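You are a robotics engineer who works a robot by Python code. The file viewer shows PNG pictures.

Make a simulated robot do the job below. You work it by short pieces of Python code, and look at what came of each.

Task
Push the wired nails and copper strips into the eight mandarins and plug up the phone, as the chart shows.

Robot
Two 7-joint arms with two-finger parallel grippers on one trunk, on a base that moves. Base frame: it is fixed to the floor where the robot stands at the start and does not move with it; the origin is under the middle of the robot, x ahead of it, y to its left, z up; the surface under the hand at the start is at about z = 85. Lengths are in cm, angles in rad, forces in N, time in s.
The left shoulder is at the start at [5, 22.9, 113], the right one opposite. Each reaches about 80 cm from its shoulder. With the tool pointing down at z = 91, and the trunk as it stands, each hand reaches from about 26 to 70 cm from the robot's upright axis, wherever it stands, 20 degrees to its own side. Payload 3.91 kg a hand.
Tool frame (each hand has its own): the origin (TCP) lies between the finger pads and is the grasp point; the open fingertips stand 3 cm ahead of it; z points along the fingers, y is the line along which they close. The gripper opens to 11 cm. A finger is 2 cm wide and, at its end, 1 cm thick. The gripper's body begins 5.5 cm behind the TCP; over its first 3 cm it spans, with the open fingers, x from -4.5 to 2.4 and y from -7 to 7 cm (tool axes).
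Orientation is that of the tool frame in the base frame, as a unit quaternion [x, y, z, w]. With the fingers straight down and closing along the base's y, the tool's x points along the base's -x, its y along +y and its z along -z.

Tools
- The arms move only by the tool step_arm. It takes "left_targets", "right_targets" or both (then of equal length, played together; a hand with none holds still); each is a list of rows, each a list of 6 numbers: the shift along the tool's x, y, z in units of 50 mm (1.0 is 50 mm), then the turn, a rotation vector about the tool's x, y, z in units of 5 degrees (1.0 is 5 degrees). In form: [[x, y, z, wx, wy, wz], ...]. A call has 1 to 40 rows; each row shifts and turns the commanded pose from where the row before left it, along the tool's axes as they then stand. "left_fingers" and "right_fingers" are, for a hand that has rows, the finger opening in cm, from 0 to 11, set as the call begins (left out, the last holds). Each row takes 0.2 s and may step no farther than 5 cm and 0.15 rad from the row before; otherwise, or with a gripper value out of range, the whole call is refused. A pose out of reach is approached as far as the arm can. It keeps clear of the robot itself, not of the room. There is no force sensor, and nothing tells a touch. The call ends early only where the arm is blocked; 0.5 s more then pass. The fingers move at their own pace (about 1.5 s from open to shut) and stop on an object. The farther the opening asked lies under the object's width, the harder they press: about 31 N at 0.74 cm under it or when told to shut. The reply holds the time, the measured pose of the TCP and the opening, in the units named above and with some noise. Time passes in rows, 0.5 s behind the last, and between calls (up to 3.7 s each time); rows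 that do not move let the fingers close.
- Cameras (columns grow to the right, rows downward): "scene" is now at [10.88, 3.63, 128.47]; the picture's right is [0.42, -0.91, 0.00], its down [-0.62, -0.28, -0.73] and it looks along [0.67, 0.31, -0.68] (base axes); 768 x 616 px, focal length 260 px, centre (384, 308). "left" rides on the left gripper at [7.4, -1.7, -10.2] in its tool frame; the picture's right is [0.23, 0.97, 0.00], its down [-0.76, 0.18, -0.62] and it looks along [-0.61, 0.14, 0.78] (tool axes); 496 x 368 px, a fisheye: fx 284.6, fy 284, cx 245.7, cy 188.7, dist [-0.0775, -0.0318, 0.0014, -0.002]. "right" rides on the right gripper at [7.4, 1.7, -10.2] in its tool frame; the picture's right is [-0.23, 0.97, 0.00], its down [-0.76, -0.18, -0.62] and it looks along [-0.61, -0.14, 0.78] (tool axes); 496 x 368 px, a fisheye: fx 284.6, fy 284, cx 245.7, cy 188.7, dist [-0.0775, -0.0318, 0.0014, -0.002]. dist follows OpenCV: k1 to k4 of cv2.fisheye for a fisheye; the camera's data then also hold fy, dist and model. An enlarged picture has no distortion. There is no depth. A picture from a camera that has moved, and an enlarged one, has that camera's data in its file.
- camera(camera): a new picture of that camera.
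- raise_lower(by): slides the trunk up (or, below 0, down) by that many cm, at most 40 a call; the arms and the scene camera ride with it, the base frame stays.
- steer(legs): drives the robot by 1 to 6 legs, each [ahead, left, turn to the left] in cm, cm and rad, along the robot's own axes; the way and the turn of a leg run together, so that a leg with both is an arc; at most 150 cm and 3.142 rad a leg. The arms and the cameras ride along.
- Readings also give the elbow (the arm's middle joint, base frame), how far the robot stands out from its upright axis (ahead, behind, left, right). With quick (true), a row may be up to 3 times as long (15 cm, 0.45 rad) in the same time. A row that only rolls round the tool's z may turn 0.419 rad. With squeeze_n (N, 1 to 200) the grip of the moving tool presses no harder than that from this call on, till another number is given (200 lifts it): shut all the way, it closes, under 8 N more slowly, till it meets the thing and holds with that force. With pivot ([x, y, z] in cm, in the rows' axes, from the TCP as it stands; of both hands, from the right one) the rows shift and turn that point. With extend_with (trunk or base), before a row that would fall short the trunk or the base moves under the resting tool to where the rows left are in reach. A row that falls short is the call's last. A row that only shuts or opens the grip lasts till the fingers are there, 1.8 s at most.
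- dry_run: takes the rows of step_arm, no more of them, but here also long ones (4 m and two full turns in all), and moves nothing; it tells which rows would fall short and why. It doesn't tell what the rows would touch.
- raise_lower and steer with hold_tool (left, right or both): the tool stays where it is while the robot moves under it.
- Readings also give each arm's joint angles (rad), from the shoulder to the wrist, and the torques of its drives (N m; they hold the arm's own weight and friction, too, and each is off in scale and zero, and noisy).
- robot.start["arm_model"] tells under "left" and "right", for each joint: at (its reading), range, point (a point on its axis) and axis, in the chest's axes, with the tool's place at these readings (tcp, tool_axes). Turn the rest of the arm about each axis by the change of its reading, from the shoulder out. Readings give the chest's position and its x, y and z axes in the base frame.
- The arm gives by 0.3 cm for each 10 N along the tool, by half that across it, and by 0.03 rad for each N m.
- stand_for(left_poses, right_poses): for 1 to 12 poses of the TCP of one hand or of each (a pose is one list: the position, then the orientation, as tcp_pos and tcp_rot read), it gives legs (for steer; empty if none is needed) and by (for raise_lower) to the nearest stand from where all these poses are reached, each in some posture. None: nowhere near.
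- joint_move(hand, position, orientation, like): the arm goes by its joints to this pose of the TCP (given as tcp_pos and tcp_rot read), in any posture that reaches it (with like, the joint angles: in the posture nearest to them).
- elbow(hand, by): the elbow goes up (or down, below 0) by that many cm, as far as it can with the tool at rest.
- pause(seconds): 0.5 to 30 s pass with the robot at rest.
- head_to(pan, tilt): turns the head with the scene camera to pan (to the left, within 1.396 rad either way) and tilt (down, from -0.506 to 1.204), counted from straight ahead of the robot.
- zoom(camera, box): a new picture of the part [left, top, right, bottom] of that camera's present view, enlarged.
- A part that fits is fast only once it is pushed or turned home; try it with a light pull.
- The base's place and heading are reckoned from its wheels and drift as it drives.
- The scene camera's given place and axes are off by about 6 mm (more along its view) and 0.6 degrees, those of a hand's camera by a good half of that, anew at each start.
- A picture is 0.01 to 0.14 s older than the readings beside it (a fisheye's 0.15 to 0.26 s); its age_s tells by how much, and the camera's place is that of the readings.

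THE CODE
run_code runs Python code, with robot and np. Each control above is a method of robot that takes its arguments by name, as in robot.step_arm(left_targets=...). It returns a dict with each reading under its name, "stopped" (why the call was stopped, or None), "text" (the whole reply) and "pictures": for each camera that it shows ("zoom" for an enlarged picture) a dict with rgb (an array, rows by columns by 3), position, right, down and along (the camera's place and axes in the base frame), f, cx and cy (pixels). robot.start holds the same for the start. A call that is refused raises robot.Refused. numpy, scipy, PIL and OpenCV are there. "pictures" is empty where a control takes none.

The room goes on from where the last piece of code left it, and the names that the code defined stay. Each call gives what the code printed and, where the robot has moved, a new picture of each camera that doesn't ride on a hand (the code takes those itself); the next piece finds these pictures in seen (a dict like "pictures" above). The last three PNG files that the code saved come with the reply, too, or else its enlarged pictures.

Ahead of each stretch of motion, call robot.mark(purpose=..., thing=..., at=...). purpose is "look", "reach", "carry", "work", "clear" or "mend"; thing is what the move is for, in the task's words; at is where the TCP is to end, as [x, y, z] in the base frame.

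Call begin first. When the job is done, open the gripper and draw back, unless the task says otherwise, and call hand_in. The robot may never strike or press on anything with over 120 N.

Request:
begin()

```text
The code runs in /workdir/runs/start0.
clock: 0.0
left_tcp_pos: [26.0, 32.63, 117.17]
left_tcp_rot: [0.0, 1.0, 0.0, 0.0]
left_grip_width: 11.01
left_joint angles: [0.265, 2.053, 0.379, 2.143, -0.799, 1.801, -2.445]
left_joint torques: [2.57, 8.75, 3.36, -4.45, -0.02, 0.06, 0.11]
left_elbow: [2.75, 50.13, 128.16]
right_tcp_pos: [41.51, 3.38, 109.79]
right_tcp_rot: [0.0, 1.0, 0.0, 0.0]
right_grip_width: 11.0
right_joint angles: [1.869, 0.134, -1.433, 1.484, -1.286, 1.766, -1.745]
right_joint torques: [18.71, 2.31, 4.81, -1.11, -0.09, -0.21, -0.05]
right_elbow: [34.43, -25.37, 122.44]
trunk travel left (down, up): [-35.0, 15.3]
robot x, y, heading: [-0.31, 0.04, -0.003]
stands out: [46.0, 29.5, 57.5, 30.9]
chest position: [0.01, -0.02, 112.98]
chest axes: [[1.0, 0.0, 0.0], [0.0, 1.0, 0.0], [0.0, 0.0, 1.0]]
head pan, tilt: [0.429, 0.745]
at 0 s; pictures: scene
```

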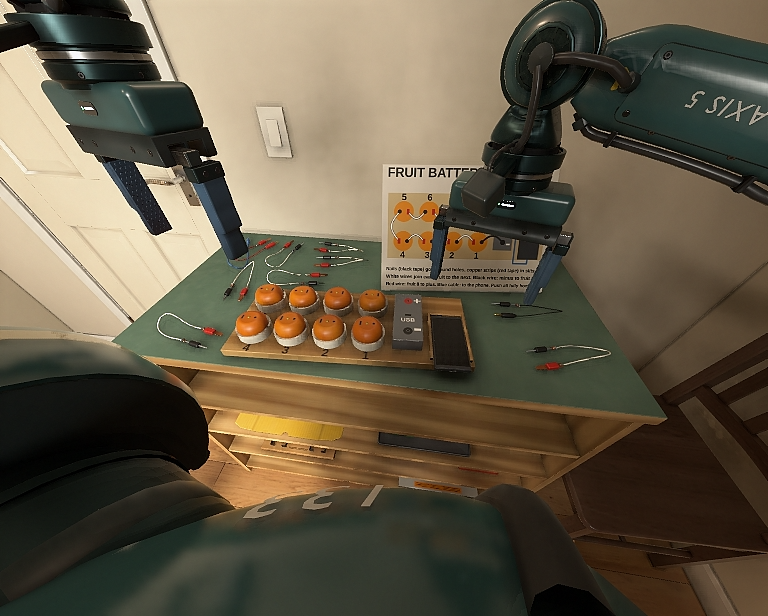

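```python
import numpy as np, cv2, json
from PIL import Image
def save(p,name):
    Image.fromarray(np.asarray(p['rgb']).astype(np.uint8)).save(name)
print(robot.start.keys())
print(robot.start['arm_model'])
p=robot.start['pictures']['scene']; print({k:v for k,v in p.items() if k!='rgb'})
r=robot.zoom(camera='scene',box=[375,150,585,320]); save(r['pictures']['zoom'],'z1.png'); print(r['text'])
r=robot.zoom(camera='scene',box=[210,250,490,400]); save(r['pictures']['zoom'],'z2.png')
r=robot.zoom(camera='scene',box=[200,220,390,320]); save(r['pictures']['zoom'],'z3.png')
print({k:v for k,v in r['pictures']['zoom'].items() if k!='rgb'}, r['pictures']['zoom']['rgb'].shape)
```

```text
dict_keys(['stopped', 'text', 'clock', 'left_tcp_pos', 'left_tcp_rot', 'left_grip_width', 'left_joint angles', 'left_joint torques', 'left_elbow', 'right_tcp_pos', 'right_tcp_rot', 'right_grip_width', 'right_joint angles', 'right_joint torques', 'right_elbow', 'trunk travel left (down, up)', 'robot x, y, heading', 'stands out', 'chest position', 'chest axes', 'head pan, tilt', 'pictures', 'arm_model'])
{'left': {'at': [0.26564, 2.05181, 0.37943, 2.14379, -0.79866, 1.8017, -2.44468], 'range': [[-1.15192, 2.96706], [-0.40143, 2.56563], [-2.56563, 2.56563], [0.03491, 2.51327], [-2.86234, 2.86234], [-2.00713, 2.00713], [-3.00197, 3.00197]], 'point': [[5.0, 16.46, 0.0], [5.0, 22.9, 0.0], [3.87, 31.14, 4.15], [2.85, 50.04, 14.96], [10.7, 45.35, 18.52], [25.93, 32.6, 23.19], [25.93, 32.6, 17.69]], 'axis': [[0.0, -1.0, 0.0], [0.9649, 0.0, 0.2626], [0.1215, -0.8865, -0.4465], [0.5736, 0.4298, -0.6973], [-0.7466, 0.6246, -0.2291], [0.6417, 0.767, 0.0], [-0.0001, 0.0001, 1.0]], 'slides': [False, False, False, False, False, False, False], 'tcp': [25.93, 32.6, 4.19], 'tool_axes': [[-1.0, -0.0003, -0.0001],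 [-0.0003, 1.0, -0.0001], [0.0001, -0.0001, -1.0]]}, 'right': {'at': [1.86977, 0.13509, -1.43361, 1.48301, -1.28578, 1.7668, -1.74481], 'range': [[-1.15192, 2.96706], [-0.40143, 2.56563], [-2.56563, 2.56563], [0.03491, 2.51327], [-2.86234, 2.86234], [-2.00713, 2.00713], [-3.00197, 3.00197]], 'point': [[5.0, -16.46, 0.0], [5.0, -22.9, 0.0], [13.81, -24.15, 2.71], [34.53, -25.11, 9.39], [38.03, -16.28, 11.81], [41.5, 3.43, 15.79], [41.5, 3.43, 10.29]], 'axis': [[0.0, -1.0, 0.0], [0.2945, 0.0, -0.9557], [0.947, -0.1346, 0.2918], [-0.3093, -0.1356, 0.9412], [0.1699, 0.966, 0.195], [-0.9849, 0.1732, 0.0001], [0.0, 0.0002, -1.0]], 'slides': [False, False, False, False, False, False, False], 'tcp': [41.5, 3.43, -3.21], 'tool_axes': [[-1.0, 0.0, 0.0], [0.0, 1.0, 0.0002], [0.0, 0.0002, -1.0]]}}
{'position': array([ 10.88,   3.63, 128.47]), 'right': array([ 0.4156, -0.9096,  0.    ]), 'down': array([-0.6167, -0.2818, -0.735 ]), 'along': array([ 0.6685,  0.3055, -0.6781]), 'f': 259.5, 'cx': 384.0, 'cy': 308.0, 'age_s': 0.013}
3.62 times; it has an f, cx and cy of its own
{'position': array([ 10.88,   3.63, 128.47]), 'right': array([ 0.4156, -0.9096,  0.    ]), 'down': array([-0.6167, -0.2818, -0.735 ]), 'along': array([ 0.6685,  0.3055, -0.6781]), 'f': 1048.8, 'cx': 743.7, 'cy': 461.6, 'age_s': 0.013} (616, 768, 3)
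at 0 s; pictures: z1.png, z2.png, z3.png
```

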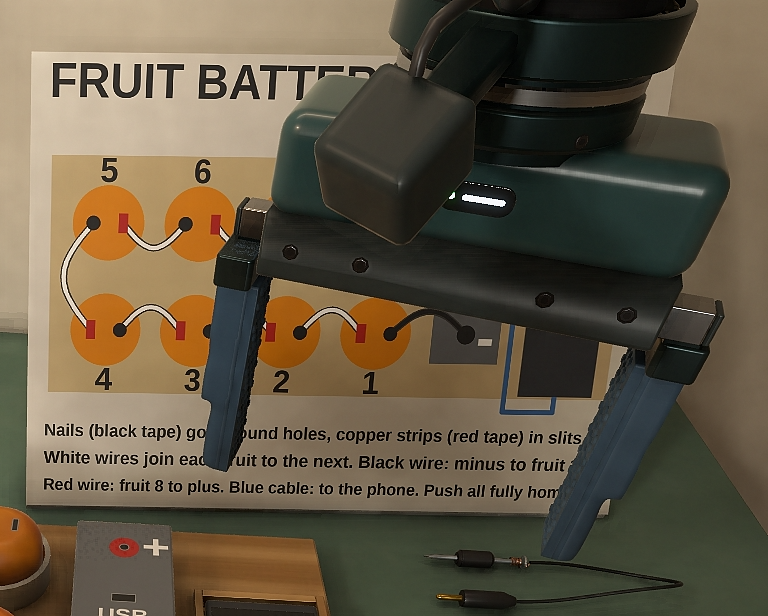

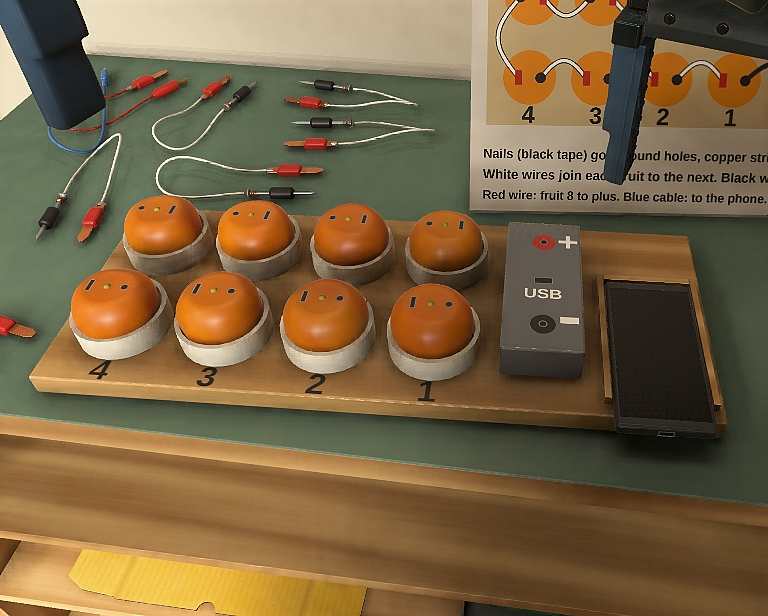

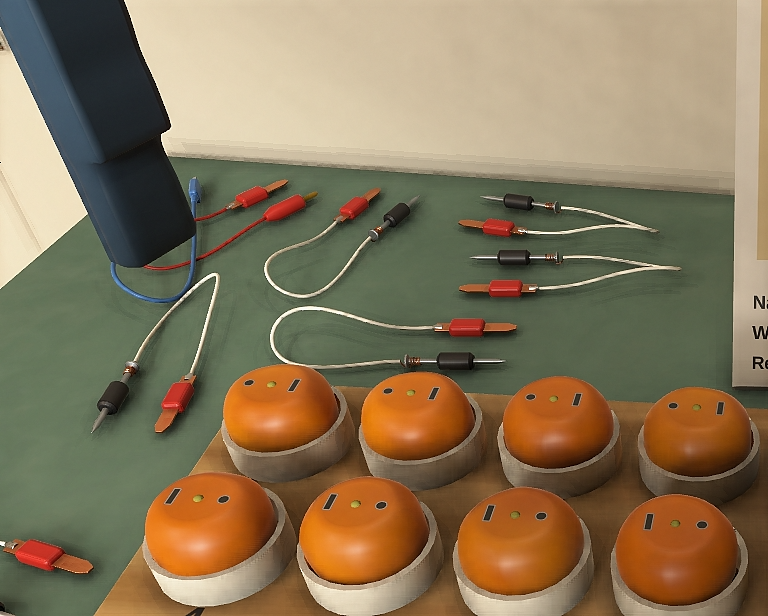

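```python
r=robot.camera(camera='left'); save(r['pictures']['left'],'l.png'); print(r['text']); L0=r['pictures']['left']
print({k:v for k,v in L0.items() if k!='rgb'})
r=robot.camera(camera='right'); save(r['pictures']['right'],'r.png'); R0=r['pictures']['right']
r=robot.zoom(camera='scene',box=[470,270,670,430]); save(r['pictures']['zoom'],'z3.png')
```

```text
taken
{'position': array([ 18.44,  30.9 , 127.31]), 'right': array([-2.269e-01,  9.740e-01, -5.000e-04]), 'down': array([0.7614, 0.1777, 0.6235]), 'along': array([ 0.6074,  0.1411, -0.7818]), 'f': 284.6, 'cx': 245.7, 'cy': 188.7, 'fy': 284.0, 'dist': array([-0.0775, -0.0318,  0.0014, -0.002 ]), 'model': 'fisheye', 'age_s': 0.23}
at 0 s; pictures: l.png, r.png, z3.png
```

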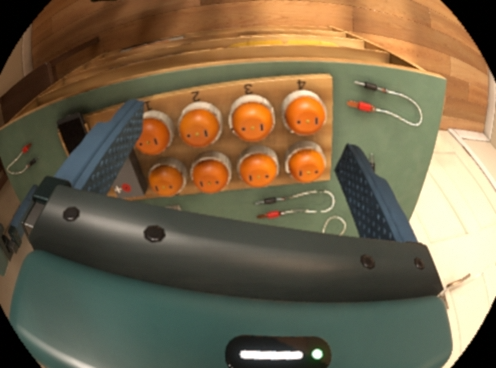

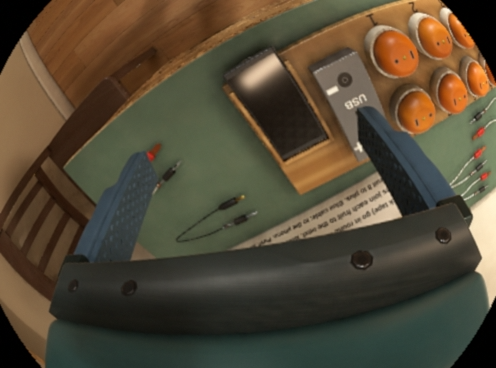

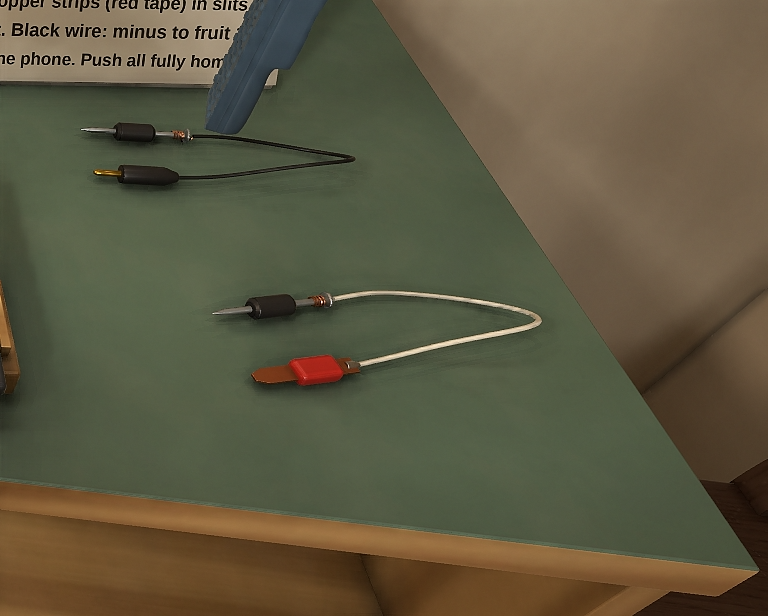

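```python
lib = r'''
import numpy as np, cv2
from PIL import Image
from scipy.spatial.transform import Rotation as Rot
def save(p,name):
    a = p['rgb'] if isinstance(p,dict) else p
    Image.fromarray(np.asarray(a).astype(np.uint8)).save(name)
def camR(p):
    M=np.stack([p['right'],p['down'],p['along']],1).astype(float)
    u,s,vt=np.linalg.svd(M); return u@vt
def proj(p,X):
    X=np.asarray(X,float); sh=X.shape[:-1]
    c=(X.reshape(-1,3)-p['position'])@camR(p)
    if p.get('model')=='fisheye':
        r=np.hypot(c[:,0],c[:,1]); th=np.arctan2(r,c[:,2]); k=p['dist']
        td=th*(1+k[0]*th**2+k[1]*th**4+k[2]*th**6+k[3]*th**8)
        s=td/np.maximum(r,1e-9)
        uv=np.stack([p['f']*c[:,0]*s+p['cx'],p['fy']*c[:,1]*s+p['cy']],1)
        uv[th>1.25]=-1e4
    else:
        uv=np.stack([p['f']*c[:,0]/c[:,2]+p['cx'],p.get('fy',p['f'])*c[:,1]/c[:,2]+p['cy']],1)
        uv[c[:,2]<=0]=-1e4
    return uv.reshape(sh+(2,))
def ray(p,uv):
    x=(uv[0]-p['cx'])/p['f']; y=(uv[1]-p['cy'])/p.get('fy',p['f'])
    if p.get('model')=='fisheye':
        td=np.hypot(x,y); th=td; k=p['dist']
        for i in range(50): th=td/(1+k[0]*th**2+k[1]*th**4+k[2]*th**6+k[3]*th**8)
        d=np.array([x/td*np.sin(th),y/td*np.sin(th),np.cos(th)])
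    else: d=np.array([x,y,1.])
    d=camR(p)@d; return d/np.linalg.norm(d)
def onz(p,uv,z):
    d=ray(p,uv); return p['position']+d*(z-p['position'][2])/d[2]
def tri(obs):
    A=np.zeros((3,3));b=np.zeros(3)
    for p,uv in obs:
        d=ray(p,uv); M=np.eye(3)-np.outer(d,d); A+=M; b+=M@p['position']
    X=np.linalg.solve(A,b)
    res=[float(np.linalg.norm(np.cross(ray(p,uv),X-p['position']))) for p,uv in obs]
    return X,np.round(res,3)
'''
open('lib.py','w').write(lib); exec(lib)
np.set_printoptions(precision=2,suppress=True,linewidth=150)
S0=robot.start['pictures']['scene']
for n,uv in dict(FL=(112,341),FR=(667,418),BL=(240,232)).items(): print(n,onz(S0,uv,85))
tiles=[]
for x in range(100,700,110):
    for y in (220,310):
        tiles.append(robot.zoom(camera='scene',box=[x,y,min(x+140,768),y+112])['pictures']['zoom'])
def ortho(pics,x0,x1,y0,y1,z,s=12):
    # rows: x decreasing, cols: y decreasing
    xs=np.arange(x1,x0,-1/s); ys=np.arange(y1,y0,-1/s)
    X=np.stack(list(np.meshgrid(xs,ys,indexing='ij'))+[np.full((len(xs),len(ys)),z)],-1)
    out=np.zeros(X.shape,np.uint8)
    for p in pics:
        uv=proj(p,X).astype(np.float32); h,w=p['rgb'].shape[:2]
        m=(uv[...,0]>1)&(uv[...,0]<w-2)&(uv[...,1]>1)&(uv[...,1]<h-2)
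        im=cv2.remap(np.ascontiguousarray(p['rgb']),uv[...,0]-.5,uv[...,1]-.5,cv2.INTER_LINEAR)
        out[m]=im[m]
    for x in range(int(np.ceil(x0/10))*10,int(x1)+1,10):
        r=int((x1-x)*s); out[r:r+1,:]=(out[r:r+1,:]*.5+100).astype(np.uint8); cv2.putText(out,str(x),(2,r-2),0,.5,(255,255,0),1)
    for y in range(int(np.ceil(y0/10))*10,int(y1)+1,10):
        c=int((y1-y)*s); out[:,c:c+1]=(out[:,c:c+1]*.5+100).astype(np.uint8); cv2.putText(out,str(y),(c+2,14),0,.5,(255,255,0),1)
    return out
save(ortho([S0]+tiles,10,75,-30,80,85.3,12),'top.png')
```

```text
FL [19.58 72.54 85.  ]
FR [ 48.67 -31.77  85.  ]
BL [68.98 87.48 85.  ]
at 0 s; pictures: top.png
```

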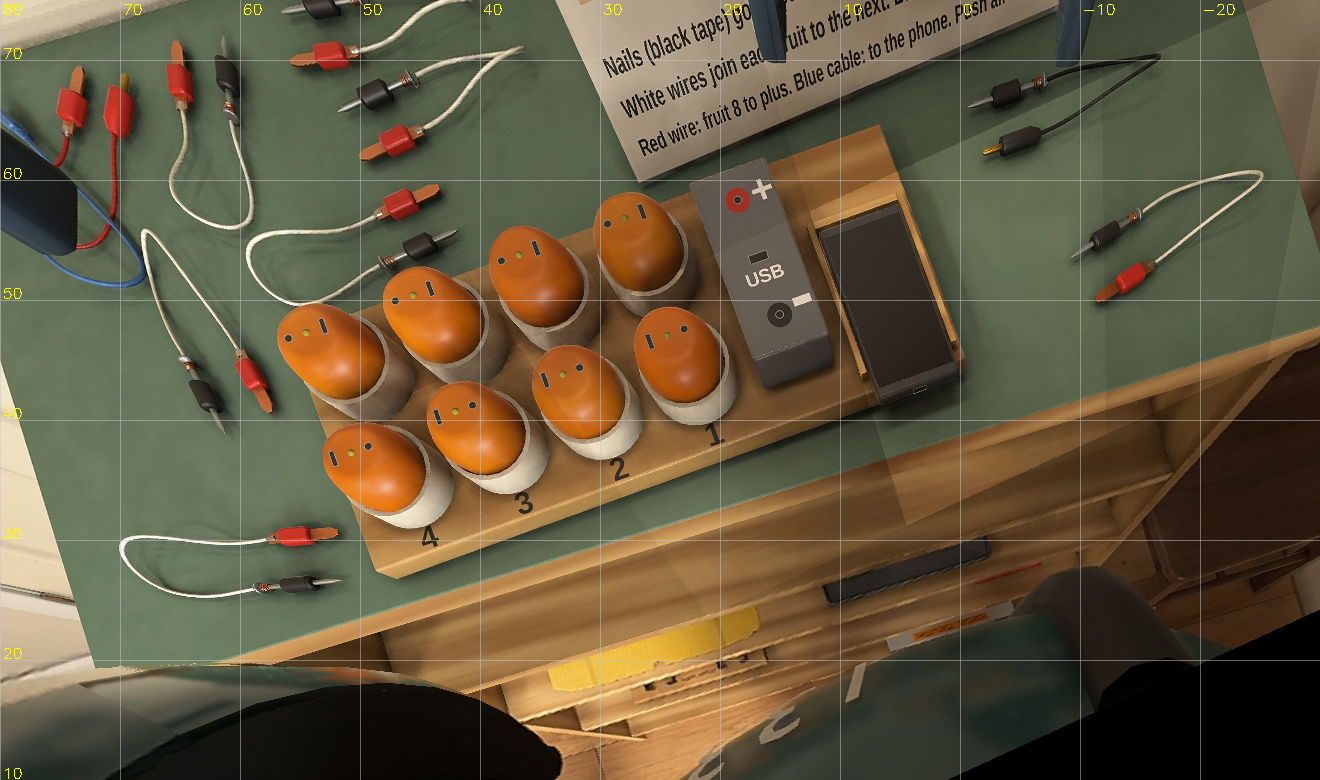

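```python
def Z(cam,box,name=None):
    p=robot.zoom(camera=cam,box=[float(b) for b in box])['pictures']['zoom']
    if name: save(p,name)
    return p
a=Z('scene',[150,300,260,388],'z1.png')
b=Z('scene',[505,220,605,320],'z2.png')
c=Z('scene',[380,280,500,384],'z3.png')
print([ (q['f'],q['rgb'].shape) for q in (a,b,c)])
```

```text
[(1811.5, (616, 768, 3)), (1598.3, (616, 768, 3)), (1536.8, (616, 768, 3))]
at 0 s; pictures: z1.png, z2.png, z3.png
```

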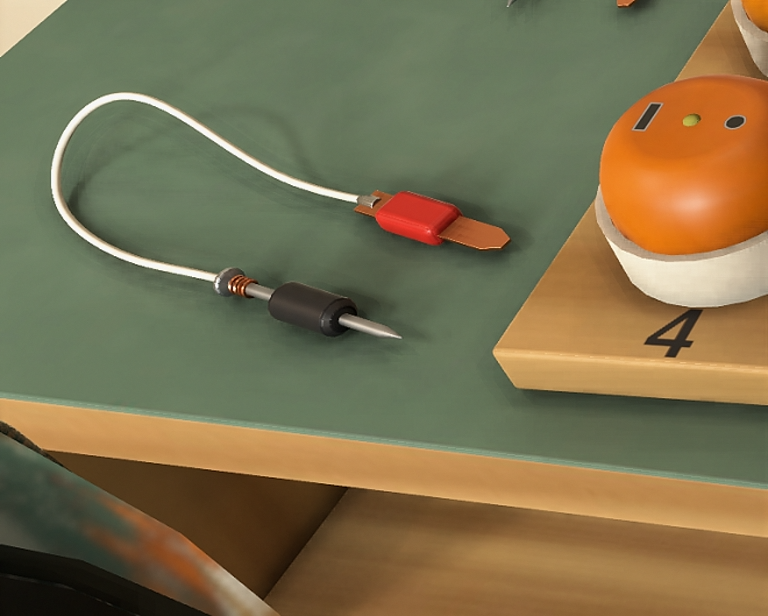

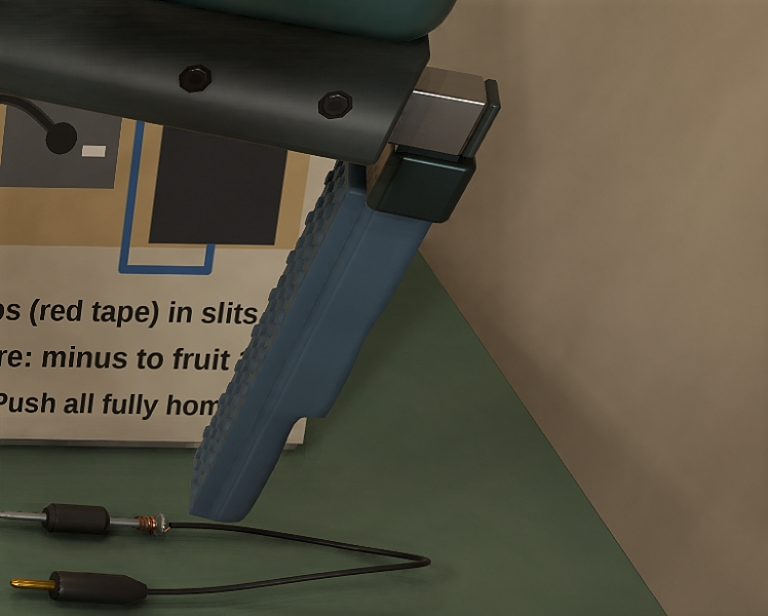

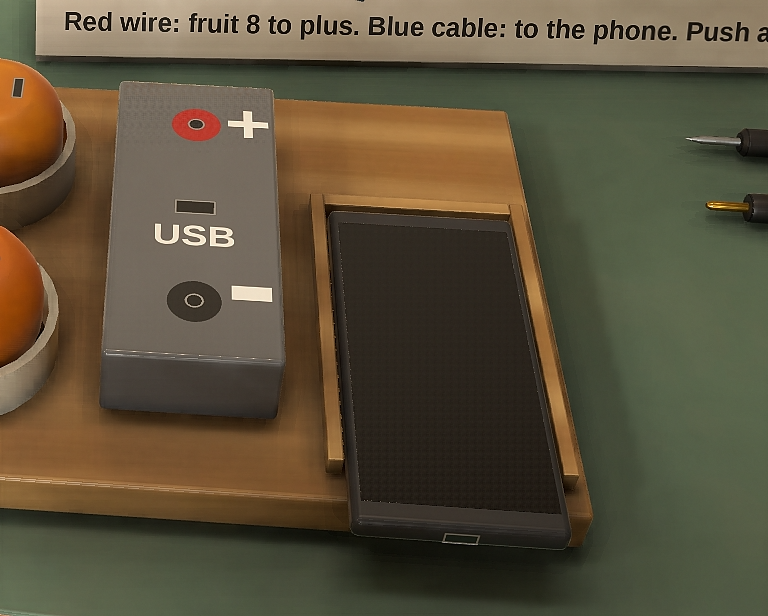

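```python
la=Z('left',[120,70,340,230],'z1.png')
lb=Z('left',[330,60,450,150],'z2.png')
ra=Z('right',[130,110,290,250],'z3.png')
print([ (q['f'],q['rgb'].shape,q['along']) for q in (la,lb,ra)])
```

```text
[(545.7, (496, 496, 3), array([ 0.61,  0.14, -0.78])), (592.9, (496, 496, 3), array([ 0.61,  0.14, -0.78])), (803.8, (496, 496, 3), array([ 0.61, -0.14, -0.78]))]
at 0 s; pictures: z1.png, z2.png, z3.png
```

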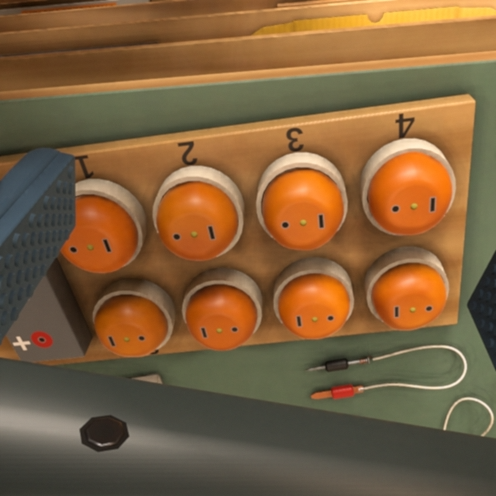

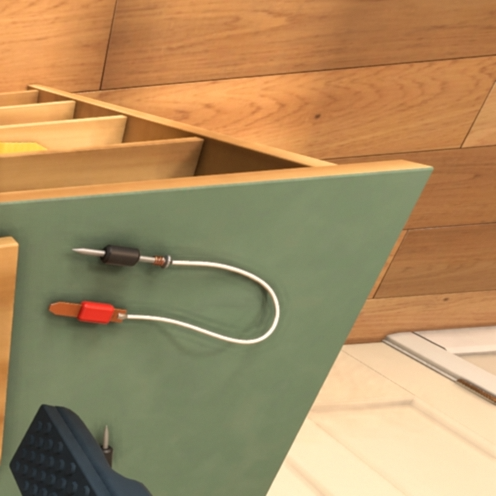

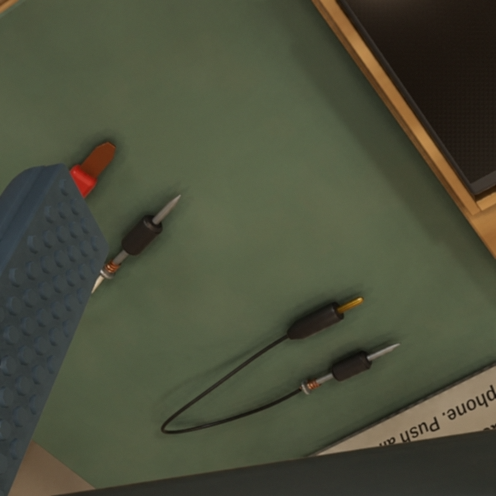

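```python
s2=Z('scene',[210,250,490,400])
sc={ '1s':(412,303),'1n':(448,304),'2s':(305,296),'2n':(339,298),'3s':(196,290),'3n':(230,291),'4s':(90,286),'4n':(124,287),
     '5n':(139,208),'5s':(173,209),'6n':(235,213),'6s':(267,215),'7n':(333,218),'7s':(364,219),'8n':(429,224),'8s':(461,225),'plus':(543,242)}
lc={ '1s':(106,246),'1n':(73,249),'2s':(211,233),'2n':(177,237),'3s':(321,221),'3n':(285,225),'4s':(432,204),'4n':(395,209),
     '5n':(429,308),'5s':(397,312),'6n':(331,318),'6s':(300,322),'7n':(234,329),'7s':(203,333),'8n':(145,338),'8s':(114,342),'plus':(42,339)}
H0={}
for k in sc:
    X,res=tri([(s2,sc[k]),(la,lc[k])]); H0[k]=X; print(k,X,res)
print('W1 nail tip',tri([(a,(401,337)),(lb,(73,250))]))
print('W1 strip tip',tri([(a,(508,241)),(lb,(50,308))]))
print('W1 nail head',tri([(a,(228,282)),(lb,(168,262))]))
print('board corner',tri([(a,(493,351)),(la,(475,99))]))
print('black nail tip',tri([(c,(686,139)),(ra,(400,344))]))
print('black plug tip',tri([(c,(706,205)),(ra,(362,299))]))
```

```text
1s [40.39 22.3  92.3 ] [0.24 0.24]
1n [41.25 19.95 92.31] [0.31 0.31]
2s [37.72 29.53 92.32] [0.34 0.34]
2n [38.56 27.21 92.34] [0.32 0.32]
3s [34.95 36.88 92.45] [0.3 0.3]
3n [35.76 34.49 92.57] [0.31 0.31]
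4s [31.92 43.8  92.73] [0.33 0.33]
4n [32.83 41.49 92.75] [0.33 0.33]
5n [39.94 46.82 92.94] [0.36 0.36]
5s [41.22 44.71 92.52] [0.44 0.44]
6n [42.94 39.84 92.5 ] [0.4 0.4]
6s [44.06 37.6  92.24] [0.39 0.39]
7n [45.95 32.55 92.24] [0.38 0.38]
7s [46.82 30.16 92.33] [0.34 0.34]
8n [48.96 25.49 91.76] [0.39 0.39]
8s [49.81 23.03 91.9 ] [0.35 0.35]
plus [51.86 16.74 90.77] [0.34 0.34]
W1 nail tip (array([25.63, 49.3 , 87.48]), array([0.29, 0.29]))
W1 strip tip (array([29.51, 49.68, 87.35]), array([0.35, 0.35]))
W1 nail head (array([24.89, 55.54, 87.63]), array([0.3, 0.3]))
board corner (array([25.8 , 45.17, 88.76]), array([0.36, 0.36]))
black nail tip (array([68.11, -0.55, 83.64]), array([0.18, 0.18]))
black plug tip (array([63.62, -1.88, 84.1 ]), array([0.14, 0.14]))
at 0 s; pictures: 026_zoom.png
```

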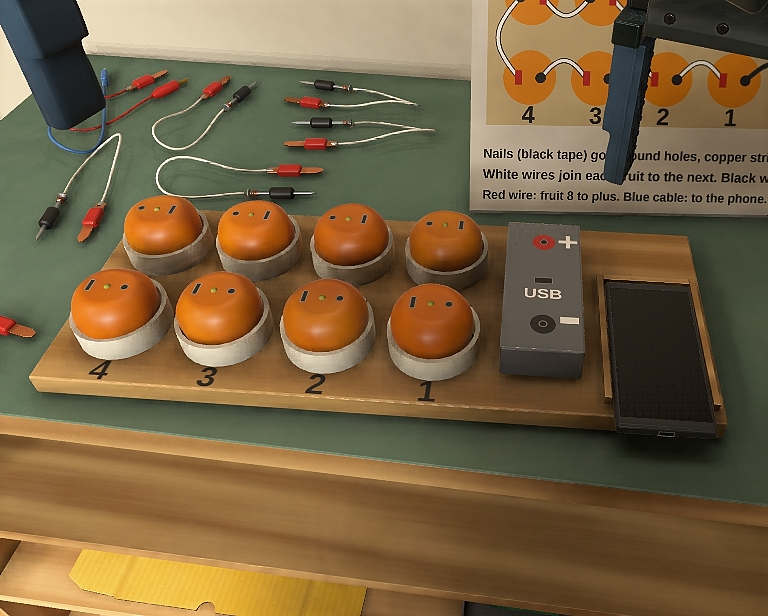

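```python
im=np.ascontiguousarray(L0['rgb']).copy()
for rad,col in ((20,(255,0,0)),(25,(0,255,0)),(30,(0,0,255))):
    for zz in (10,):
        t=np.linspace(-np.pi,np.pi,200); P=np.stack([rad*np.cos(t),rad*np.sin(t),np.full_like(t,zz)],1)
        for u in proj(L0,P): cv2.circle(im,(int(u[0]),int(u[1])),1,col,-1)
save(cv2.resize(im,None,fx=2,fy=2),'z1.png')
def toolR(dirxy_deg,tilt_deg):
    # tool x points (horizontally) to dirxy; tilt>0: tool z leans toward that direction (camera up); tilt<0: camera down
    a=np.radians(dirxy_deg); t=np.radians(tilt_deg)
    d=np.array([np.cos(a),np.sin(a),0]); dn=np.array([0,0,-1.])
    z=d*np.sin(t)+dn*np.cos(t); x=d*np.cos(t)-dn*np.sin(t); y=np.cross(z,x)
    return np.stack([x,y,z],1)
def pose(p,R): return [float(v) for v in p]+[float(v) for v in Rot.from_matrix(R).as_quat()]
for nm,p,R in [('W5s',[69,51,87.5],toolR(100,45)),('W6s',[66,64,87.5],toolR(0,45)),('W4s',[62,45,87.5],toolR(115,45))]:
    for h in ('left','right'):
        try:
            r=robot.stand_for(**{h+'_poses':[pose(p,R)]}); print(nm,h,r['text'])
        except Exception as e: print(nm,h,'ERR',e)
r=robot.stand_for(left_poses=[pose([66,64,87.5],toolR(0,45))],right_poses=[pose([78,20,100],toolR(180,0))]); print(r)
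print(L0['rgb'].dtype, robot.start['left_tcp_rot'], robot.start['left_tcp_pos'])
for i in range(4):
    r=robot.camera(camera='left'); p=r['pictures']['left']; print(r.keys(),p['position'].tolist(),p['along'].tolist())
```

```text
W5s left legs: [[7.5, 0.0, 0.0], [0.0, 0.0, -0.524]]
by: -10.0
W5s right legs: [[0.0, 22.5, 0.0], [0.0, 0.0, 1.571]]
by: -10.0
W6s left legs: [[0.0, 22.5, 0.0], [0.0, 0.0, -0.262]]
by: 0.0
W6s right legs: [[0.0, 22.5, 0.0], [0.0, 0.0, 1.571]]
by: 0.0
W4s left legs: [[7.5, 0.0, 0.0], [0.0, 0.0, -0.524]]
by: 0.0
W4s right legs: [[0.0, 22.5, 0.0], [0.0, 0.0, 1.047]]
by: -10.0
{'stopped': None, 'text': 'legs: None\nby: None', 'legs': None, 'by': None, 'pictures': {}}
uint8 [0.0, 1.0, 0.0, 0.0] [26.0, 32.63, 117.17]
dict_keys(['stopped', 'text', 'taken', 'pictures']) [18.44, 30.9, 127.31] [0.6074, 0.1411, -0.7818]
dict_keys(['stopped', 'text', 'taken', 'pictures']) [18.44, 30.9, 127.31] [0.6074, 0.1411, -0.7818]
dict_keys(['stopped', 'text', 'taken', 'pictures']) [18.44, 30.9, 127.31] [0.6074, 0.1411, -0.7818]
dict_keys(['stopped', 'text', 'taken', 'pictures']) [18.44, 30.9, 127.31] [0.6074, 0.1411, -0.7818]
at 0 s; pictures: scene, z1.png
```

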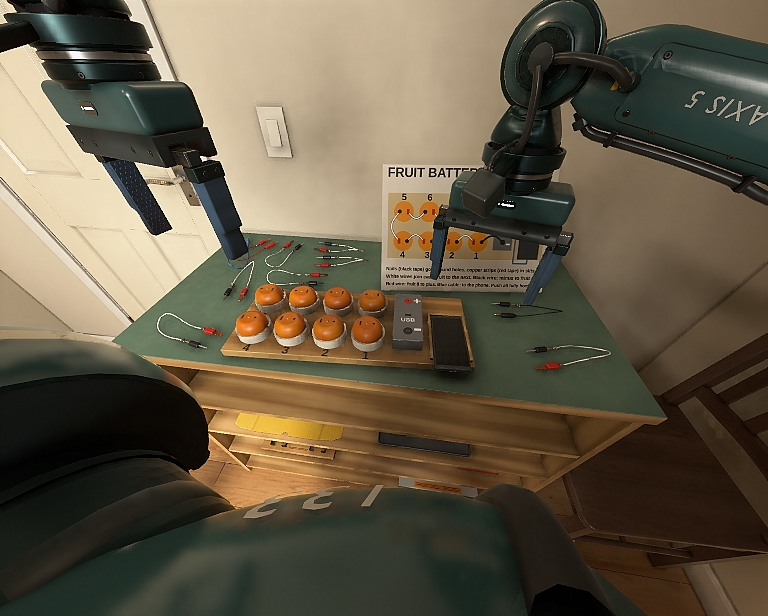

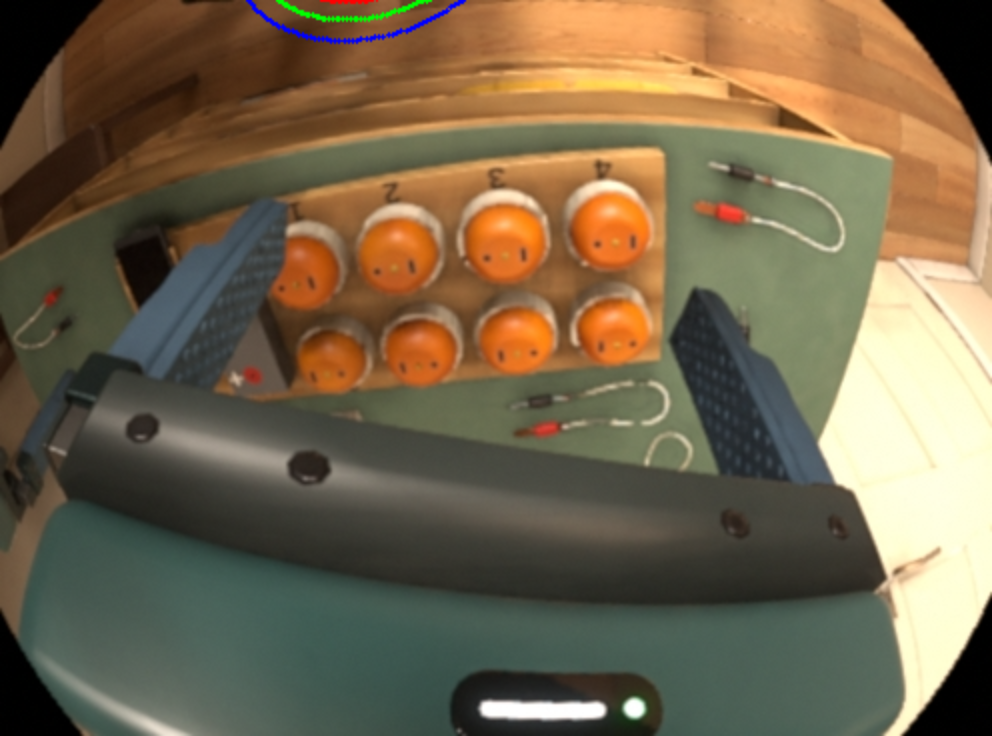

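```python
q=Z('left',[60,0,200,60],'z1.png')
print(onz(L0,(100,0),5),onz(L0,(100,0),15),onz(L0,(100,0),25),onz(L0,(170,0),25),onz(L0,(240,0),25))
TA=np.radians(15.6); eu=np.array([np.cos(TA),np.sin(TA),0]); ev=np.array([-np.sin(TA),np.cos(TA),0])
def legs2pose(legs):
    x=y=h=0
    for a,l,t in legs:
        x+=a*np.cos(h)-l*np.sin(h); y+=a*np.sin(h)+l*np.cos(h); h+=t
    return x,y,h
for uu in (60,65,70,75,80,85):
    pl=eu*uu+ev*35+[0,0,100]; pr=eu*uu+ev*(-10)+[0,0,100]
    r=robot.stand_for(left_poses=[pose(pl,toolR(195,0))],right_poses=[pose(pr,toolR(195,0))])
    if r['legs'] is not None:
        x,y,h=legs2pose(r['legs']); print(uu,r['legs'],r['by'],'u,v',np.dot([x,y,0],eu).round(1),np.dot([x,y,0],ev).round(1))
    else: print(uu,None)
for uu in (70,75,80,85,90,95):
    pl=eu*uu+ev*10+[0,0,100]
    for hnd in ('left','right'):
        r=robot.stand_for(**{hnd+'_poses':[pose(pl,toolR(195,0))]})
        if r['legs'] is not None:
            x,y,h=legs2pose(r['legs']); print(hnd,uu,r['legs'],r['by'],'u,v',np.dot([x,y,0],eu).round(1),np.dot([x,y,0],ev).round(1))
        else: print(uu,None)
```

```text
[ 18.16 -39.65   5.  ] [ 18.18 -33.88  15.  ] [ 18.2  -28.11  25.  ] [19.9   3.42 25.  ] [16.65 28.4  25.  ]
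60 [[7.5, 0.0, 0.0], [0.0, 0.0, 0.262]] 0.0 u,v 7.2 -2.0
65 [[7.5, 0.0, 0.0], [0.0, 0.0, 0.262]] 0.0 u,v 7.2 -2.0
70 None
75 None
80 None
85 None
left 70 [[7.5, 0.0, 0.0], [0.0, 0.0, -0.262]] 0.0 u,v 7.2 -2.0
right 70 [[0.0, 15.0, 0.0], [0.0, 0.0, 1.047]] 0.0 u,v 4.0 14.4
left 75 [[7.5, 0.0, 0.0], [0.0, 0.0, -0.524]] 0.0 u,v 7.2 -2.0
right 75 [[7.5, 0.0, 0.0], [0.0, 0.0, 1.571]] 0.0 u,v 7.2 -2.0
left 80 [[7.5, 0.0, 0.0], [0.0, 0.0, -1.047]] 0.0 u,v 7.2 -2.0
right 80 [[7.5, 0.0, 0.0], [0.0, 0.0, 1.571]] 0.0 u,v 7.2 -2.0
left 85 [[7.5, 0.0, 0.0], [0.0, 0.0, -1.047]] 0.0 u,v 7.2 -2.0
right 85 [[7.5, 0.0, 0.0], [0.0, 0.0, 1.571]] 0.0 u,v 7.2 -2.0
90 None
90 None
95 None
95 None
at 0 s; pictures: scene, z1.png
```

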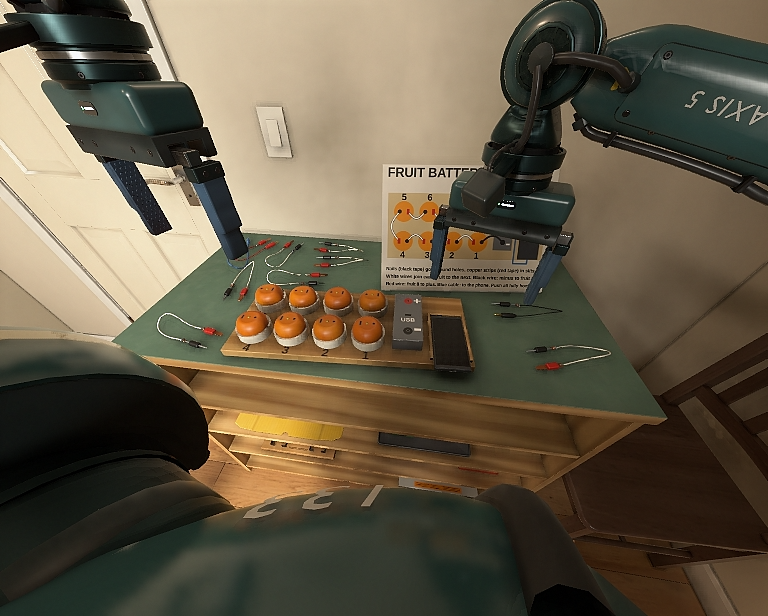

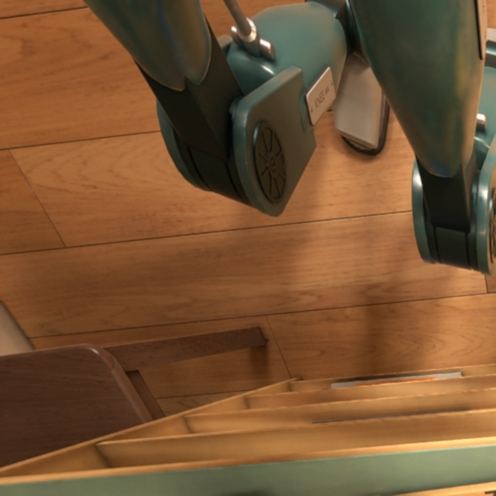

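```python
import time, os
print(os.cpu_count())
for z in (30,40,50): print(onz(q,(275,215),z),onz(q,(470,270),z))
print('foot',onz(q,(362,152),0))
lib2=r'''
def toolR(dirxy_deg,tilt_deg):
    a=np.radians(dirxy_deg); t=np.radians(tilt_deg)
    d=np.array([np.cos(a),np.sin(a),0]); dn=np.array([0,0,-1.])
    z=d*np.sin(t)+dn*np.cos(t); x=d*np.cos(t)-dn*np.sin(t); y=np.cross(z,x)
    return np.stack([x,y,z],1)
def pose(p,R): return [float(v) for v in p]+[float(v) for v in Rot.from_matrix(R).as_quat()]
AM=robot.start['arm_model']
def rod(a,t):
    K=np.array([[0,-a[2],a[1]],[a[2],0,-a[0]],[-a[1],a[0],0]]); return np.eye(3)+np.sin(t)*K+(1-np.cos(t))*K@K
ARM={}
for h in ('left','right'):
    m=AM[h]; ax=np.array(m['axis'],float); ax/=np.linalg.norm(ax,axis=1)[:,None]
    u,s,vt=np.linalg.svd(np.array(m['tool_axes']).T)
    ARM[h]=dict(at=np.array(m['at']),rng=np.array(m['range']),pt=np.array(m['point'],float),ax=ax,tcp=np.array(m['tcp'],float),R=u@vt)
def fk(h,q,full=False):
    m=ARM[h]; R=np.eye(3); t=np.zeros(3); P=[];A=[]
    for i in range(7):
        P.append(R@m['pt'][i]+t); A.append(R@m['ax'][i])
        Ri=rod(m['ax'][i],q[i]-m['at'][i]); t=t+R@(m['pt'][i]-Ri@m['pt'][i]); R=R@Ri
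    p=R@m['tcp']+t; Rt=R@m['R']
    return (p,Rt,np.array(P),np.array(A)) if full else (p,Rt)
def rvec(R):
    v=np.array([R[2,1]-R[1,2],R[0,2]-R[2,0],R[1,0]-R[0,1]])/2; s=np.linalg.norm(v); c=(np.trace(R)-1)/2
    if s<1e-6: return v if c>0 else Rot.from_matrix(R).as_rotvec()
    return v/s*np.arctan2(s,c)
def ik(h,p,R,q0,it=60,mid=0.0):
    m=ARM[h]; q=np.array(q0,float); lo=m['rng'][:,0]+.02; hi=m['rng'][:,1]-.02
    for k in range(it):
        pc,Rc,P,A=fk(h,q,True); e=np.r_[(p-pc)/30,rvec(R@Rc.T)]
        n=np.linalg.norm(e)
        if n<1e-3 and (k>2 or mid==0): break
        J=np.r_[np.cross(A,pc-P).T/30,A.T]
        if n>.5: e=e*.5/n
        w=np.ones(7)
        for rep in range(2):
            Jw=J*w; Ji=Jw.T@np.linalg.inv(Jw@Jw.T+1e-3*np.eye(6)); dq=Ji@e
            if mid and k<it-10:
                g=-((q-(lo+hi)/2)/((hi-lo)/2))**5*mid; dq+=(np.eye(7)-Ji@Jw)@(g*w)
            bad=((q+dq>hi)&(q>hi-1e-4))|((q+dq<lo)&(q<lo+1e-4))
            if not bad.any(): break
            w[bad]=0
        q=np.clip(q+dq*w,lo,hi)
    pc,Rc=fk(h,q)
    return q,np.linalg.norm(p-pc),np.linalg.norm(rvec(R@Rc.T))
'''
open('lib2.py','w').write(lib2); exec(lib2)
for h in ('left','right'):
    p,R,P,A=fk(h,ARM[h]['at'],True); print(h,p,np.linalg.norm(P[3]-P[1]),np.linalg.norm(P[5]-P[3]))
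    qq=np.zeros(7); p,R,P,A=fk(h,qq,True); print(P,A,p,R)
t=time.time(); r=robot.zoom(camera='scene',box=[300,300,400,380]); print(time.time()-t)
```

```text
2
[ 19.21 -17.29  30.  ] [18.86 13.03 30.  ]
[ 19.13 -12.34  40.  ] [18.82 14.86 40.  ]
[19.05 -7.39 50.  ] [18.78 16.7  50.  ]
foot [  6.33 -14.21   0.  ]
left [25.93 32.6   4.19] 31.0645086875682 30.076118433069116
[[  5.    16.46   0.  ]
 [  5.    22.9    0.  ]
 [  5.    22.9   -9.29]
 [  7.    22.9  -31.  ]
 [  4.99  22.9  -40.61]
 [  5.    22.9  -61.01]
 [  5.    22.9  -66.51]] [[ 0. -1.  0.]
 [ 1.  0.  0.]
 [-0. -0.  1.]
 [-0. -1. -0.]
 [-0.  0.  1.]
 [ 0. -1. -0.]
 [-0. -0.  1.]] [  5.    22.91 -80.01] [[-1. -0.  0.]
 [-0.  1.  0.]
 [-0.  0. -1.]]
right [41.5   3.43 -3.21] 31.06569007764032 30.06779838963937
[[  5.   -16.46   0.  ]
 [  5.   -22.9    0.  ]
 [  4.99 -22.9   -9.3 ]
 [  6.99 -22.9  -31.  ]
 [  4.99 -22.9  -40.6 ]
 [  4.99 -22.9  -61.  ]
 [  4.99 -22.9  -66.5 ]] [[ 0. -1.  0.]
 [-1.  0.  0.]
 [-0.  0. -1.]
 [-0. -1. -0.]
 [-0.  0. -1.]
 [-0. -1. -0.]
 [-0.  0. -1.]] [  4.99 -22.9  -80.  ] [[-1.  0. -0.]
 [ 0.  1.  0.]
 [ 0.  0. -1.]]
1.7365176677703857
at 0 s; pictures: 059_zoom.png
```

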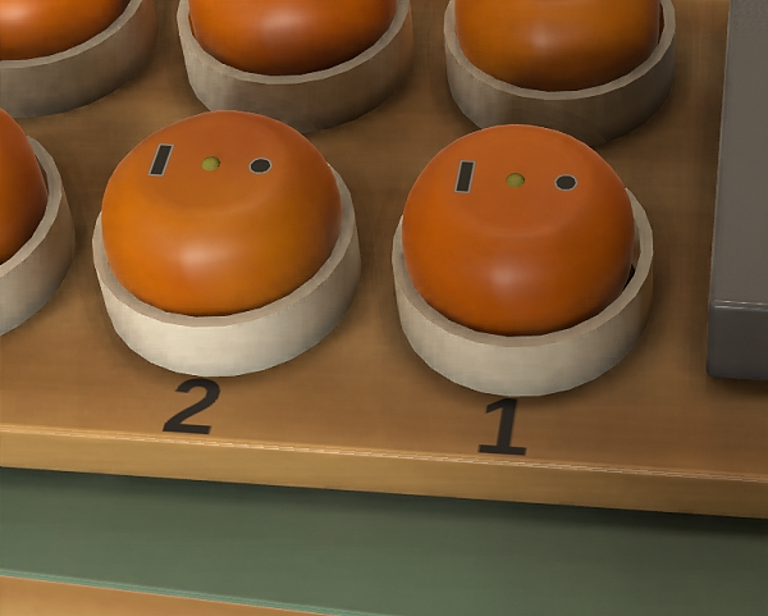

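```python
lib3=r'''
from scipy.optimize import least_squares
def corrected(p,d,st=None):
    # d: 6 camera mount errors (t cm, w rad in camera axes); st: stand correction (dx,dy,dth)
    R=camR(p); pos=p['position']+R@d[:3]; R=R@Rot.from_rotvec(d[3:]).as_matrix()
    if st is not None:
        Rz=rod([0,0,1],st[2]); pos=Rz@pos+[st[0],st[1],st[3] if len(st)>3 else 0]; R=Rz@R
    q=dict(p); q['position']=pos; q['right'],q['down'],q['along']=R.T; return q
def darkblobs(p,rel=0.5,amin=6):
    im=np.asarray(p['rgb']).astype(np.float32); r=cv2.GaussianBlur(im[...,0],(0,0),0.8)
    k=int(max(15,p['f']*0.03))|1; k=min(k,101)
    bg=cv2.morphologyEx(r,cv2.MORPH_CLOSE,cv2.getStructuringElement(cv2.MORPH_RECT,(k,k)))
    m=(r<rel*bg).astype(np.uint8)
    n,lab,st,cen=cv2.connectedComponentsWithStats(m)
    out=[]
    for i in range(1,n):
        if st[i,4]<amin or st[i,4]>20000: continue
        ys,xs=np.nonzero(lab==i)
        out.append(dict(uv=np.array([xs.mean()+.5,ys.mean()+.5]),area=int(st[i,4]),pts=np.stack([xs+.5,ys+.5],1)))
    return out
def match(p,pred,tol,blobs=None):
    # pred: name->uv ; common shift first
    bl=blobs if blobs is not None else darkblobs(p); h,w=p['rgb'].shape[:2]
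    if not bl: return {}
    U=np.array([b['uv'] for b in bl]); pred={k:v for k,v in pred.items() if 3<v[0]<w-3 and 3<v[1]<h-3}
    if not pred: return {}
    Pp=np.array(list(pred.values())); best=(-1e9,np.zeros(2))
    for a in Pp:
        for u in U:
            s=u-a
            if np.linalg.norm(s)>tol*4: continue
            d=np.linalg.norm(Pp[:,None]+s-U[None],axis=2).min(1); sc=np.sum(np.maximum(0,1-d/tol))-0.1*np.linalg.norm(s)/tol
            if sc>best[0]: best=(sc,s)
    out={}
    for k,v in pred.items():
        d=np.linalg.norm(U-v-best[1],axis=1); i=d.argmin()
        if d[i]<tol: out[k]=bl[i]
    return out
def draw(p,marks,col=(0,255,255),im=None):
    im=np.ascontiguousarray(p['rgb']).copy() if im is None else im
    for k,u in marks.items():
        u=u['uv'] if isinstance(u,dict) else u
        if abs(u[0])>5000 or abs(u[1])>5000: continue
        cv2.drawMarker(im,(int(u[0]),int(u[1])),col,cv2.MARKER_CROSS,7,1); cv2.putText(im,str(k),(int(u[0])+4,int(u[1])-6),0,.38,col,1)
    return im
def hcat(ims):
    ims=[i['rgb'] if isinstance(i,dict) else i for i in ims]
    h=max(i.shape[0] for i in ims); return np.concatenate([np.pad(i,((0,h-i.shape[0]),(0,2),(0,0))) for i in ims],1)
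'''
open('lib3.py','w').write(lib3); exec(lib3)
H0['minus']=np.array([43.2,13.6,90.8]); H0['usb']=np.array([47.5,15.2,90.8])
views=[('scene',Z('scene',[230,265,350,361])),('scene',Z('scene',[320,265,440,361])),
       ('left',Z('left',[130,90,230,190])),('left',Z('left',[230,90,330,190])),('right',Z('right',[380,20,490,130])),('right',Z('right',[310,50,410,150]))]
ims=[]
for cam,p in views:
    pred={k:proj(p,X) for k,X in H0.items()}
    m=match(p,pred,p['f']*0.012); p['m']=m; ims.append(draw(p,m))
save(hcat(ims[:2]),'z1.png'); save(hcat(ims[2:4]),'z2.png'); save(hcat(ims[4:]),'z3.png')
```

```text
at 0 s; pictures: z1.png, z2.png, z3.png
```

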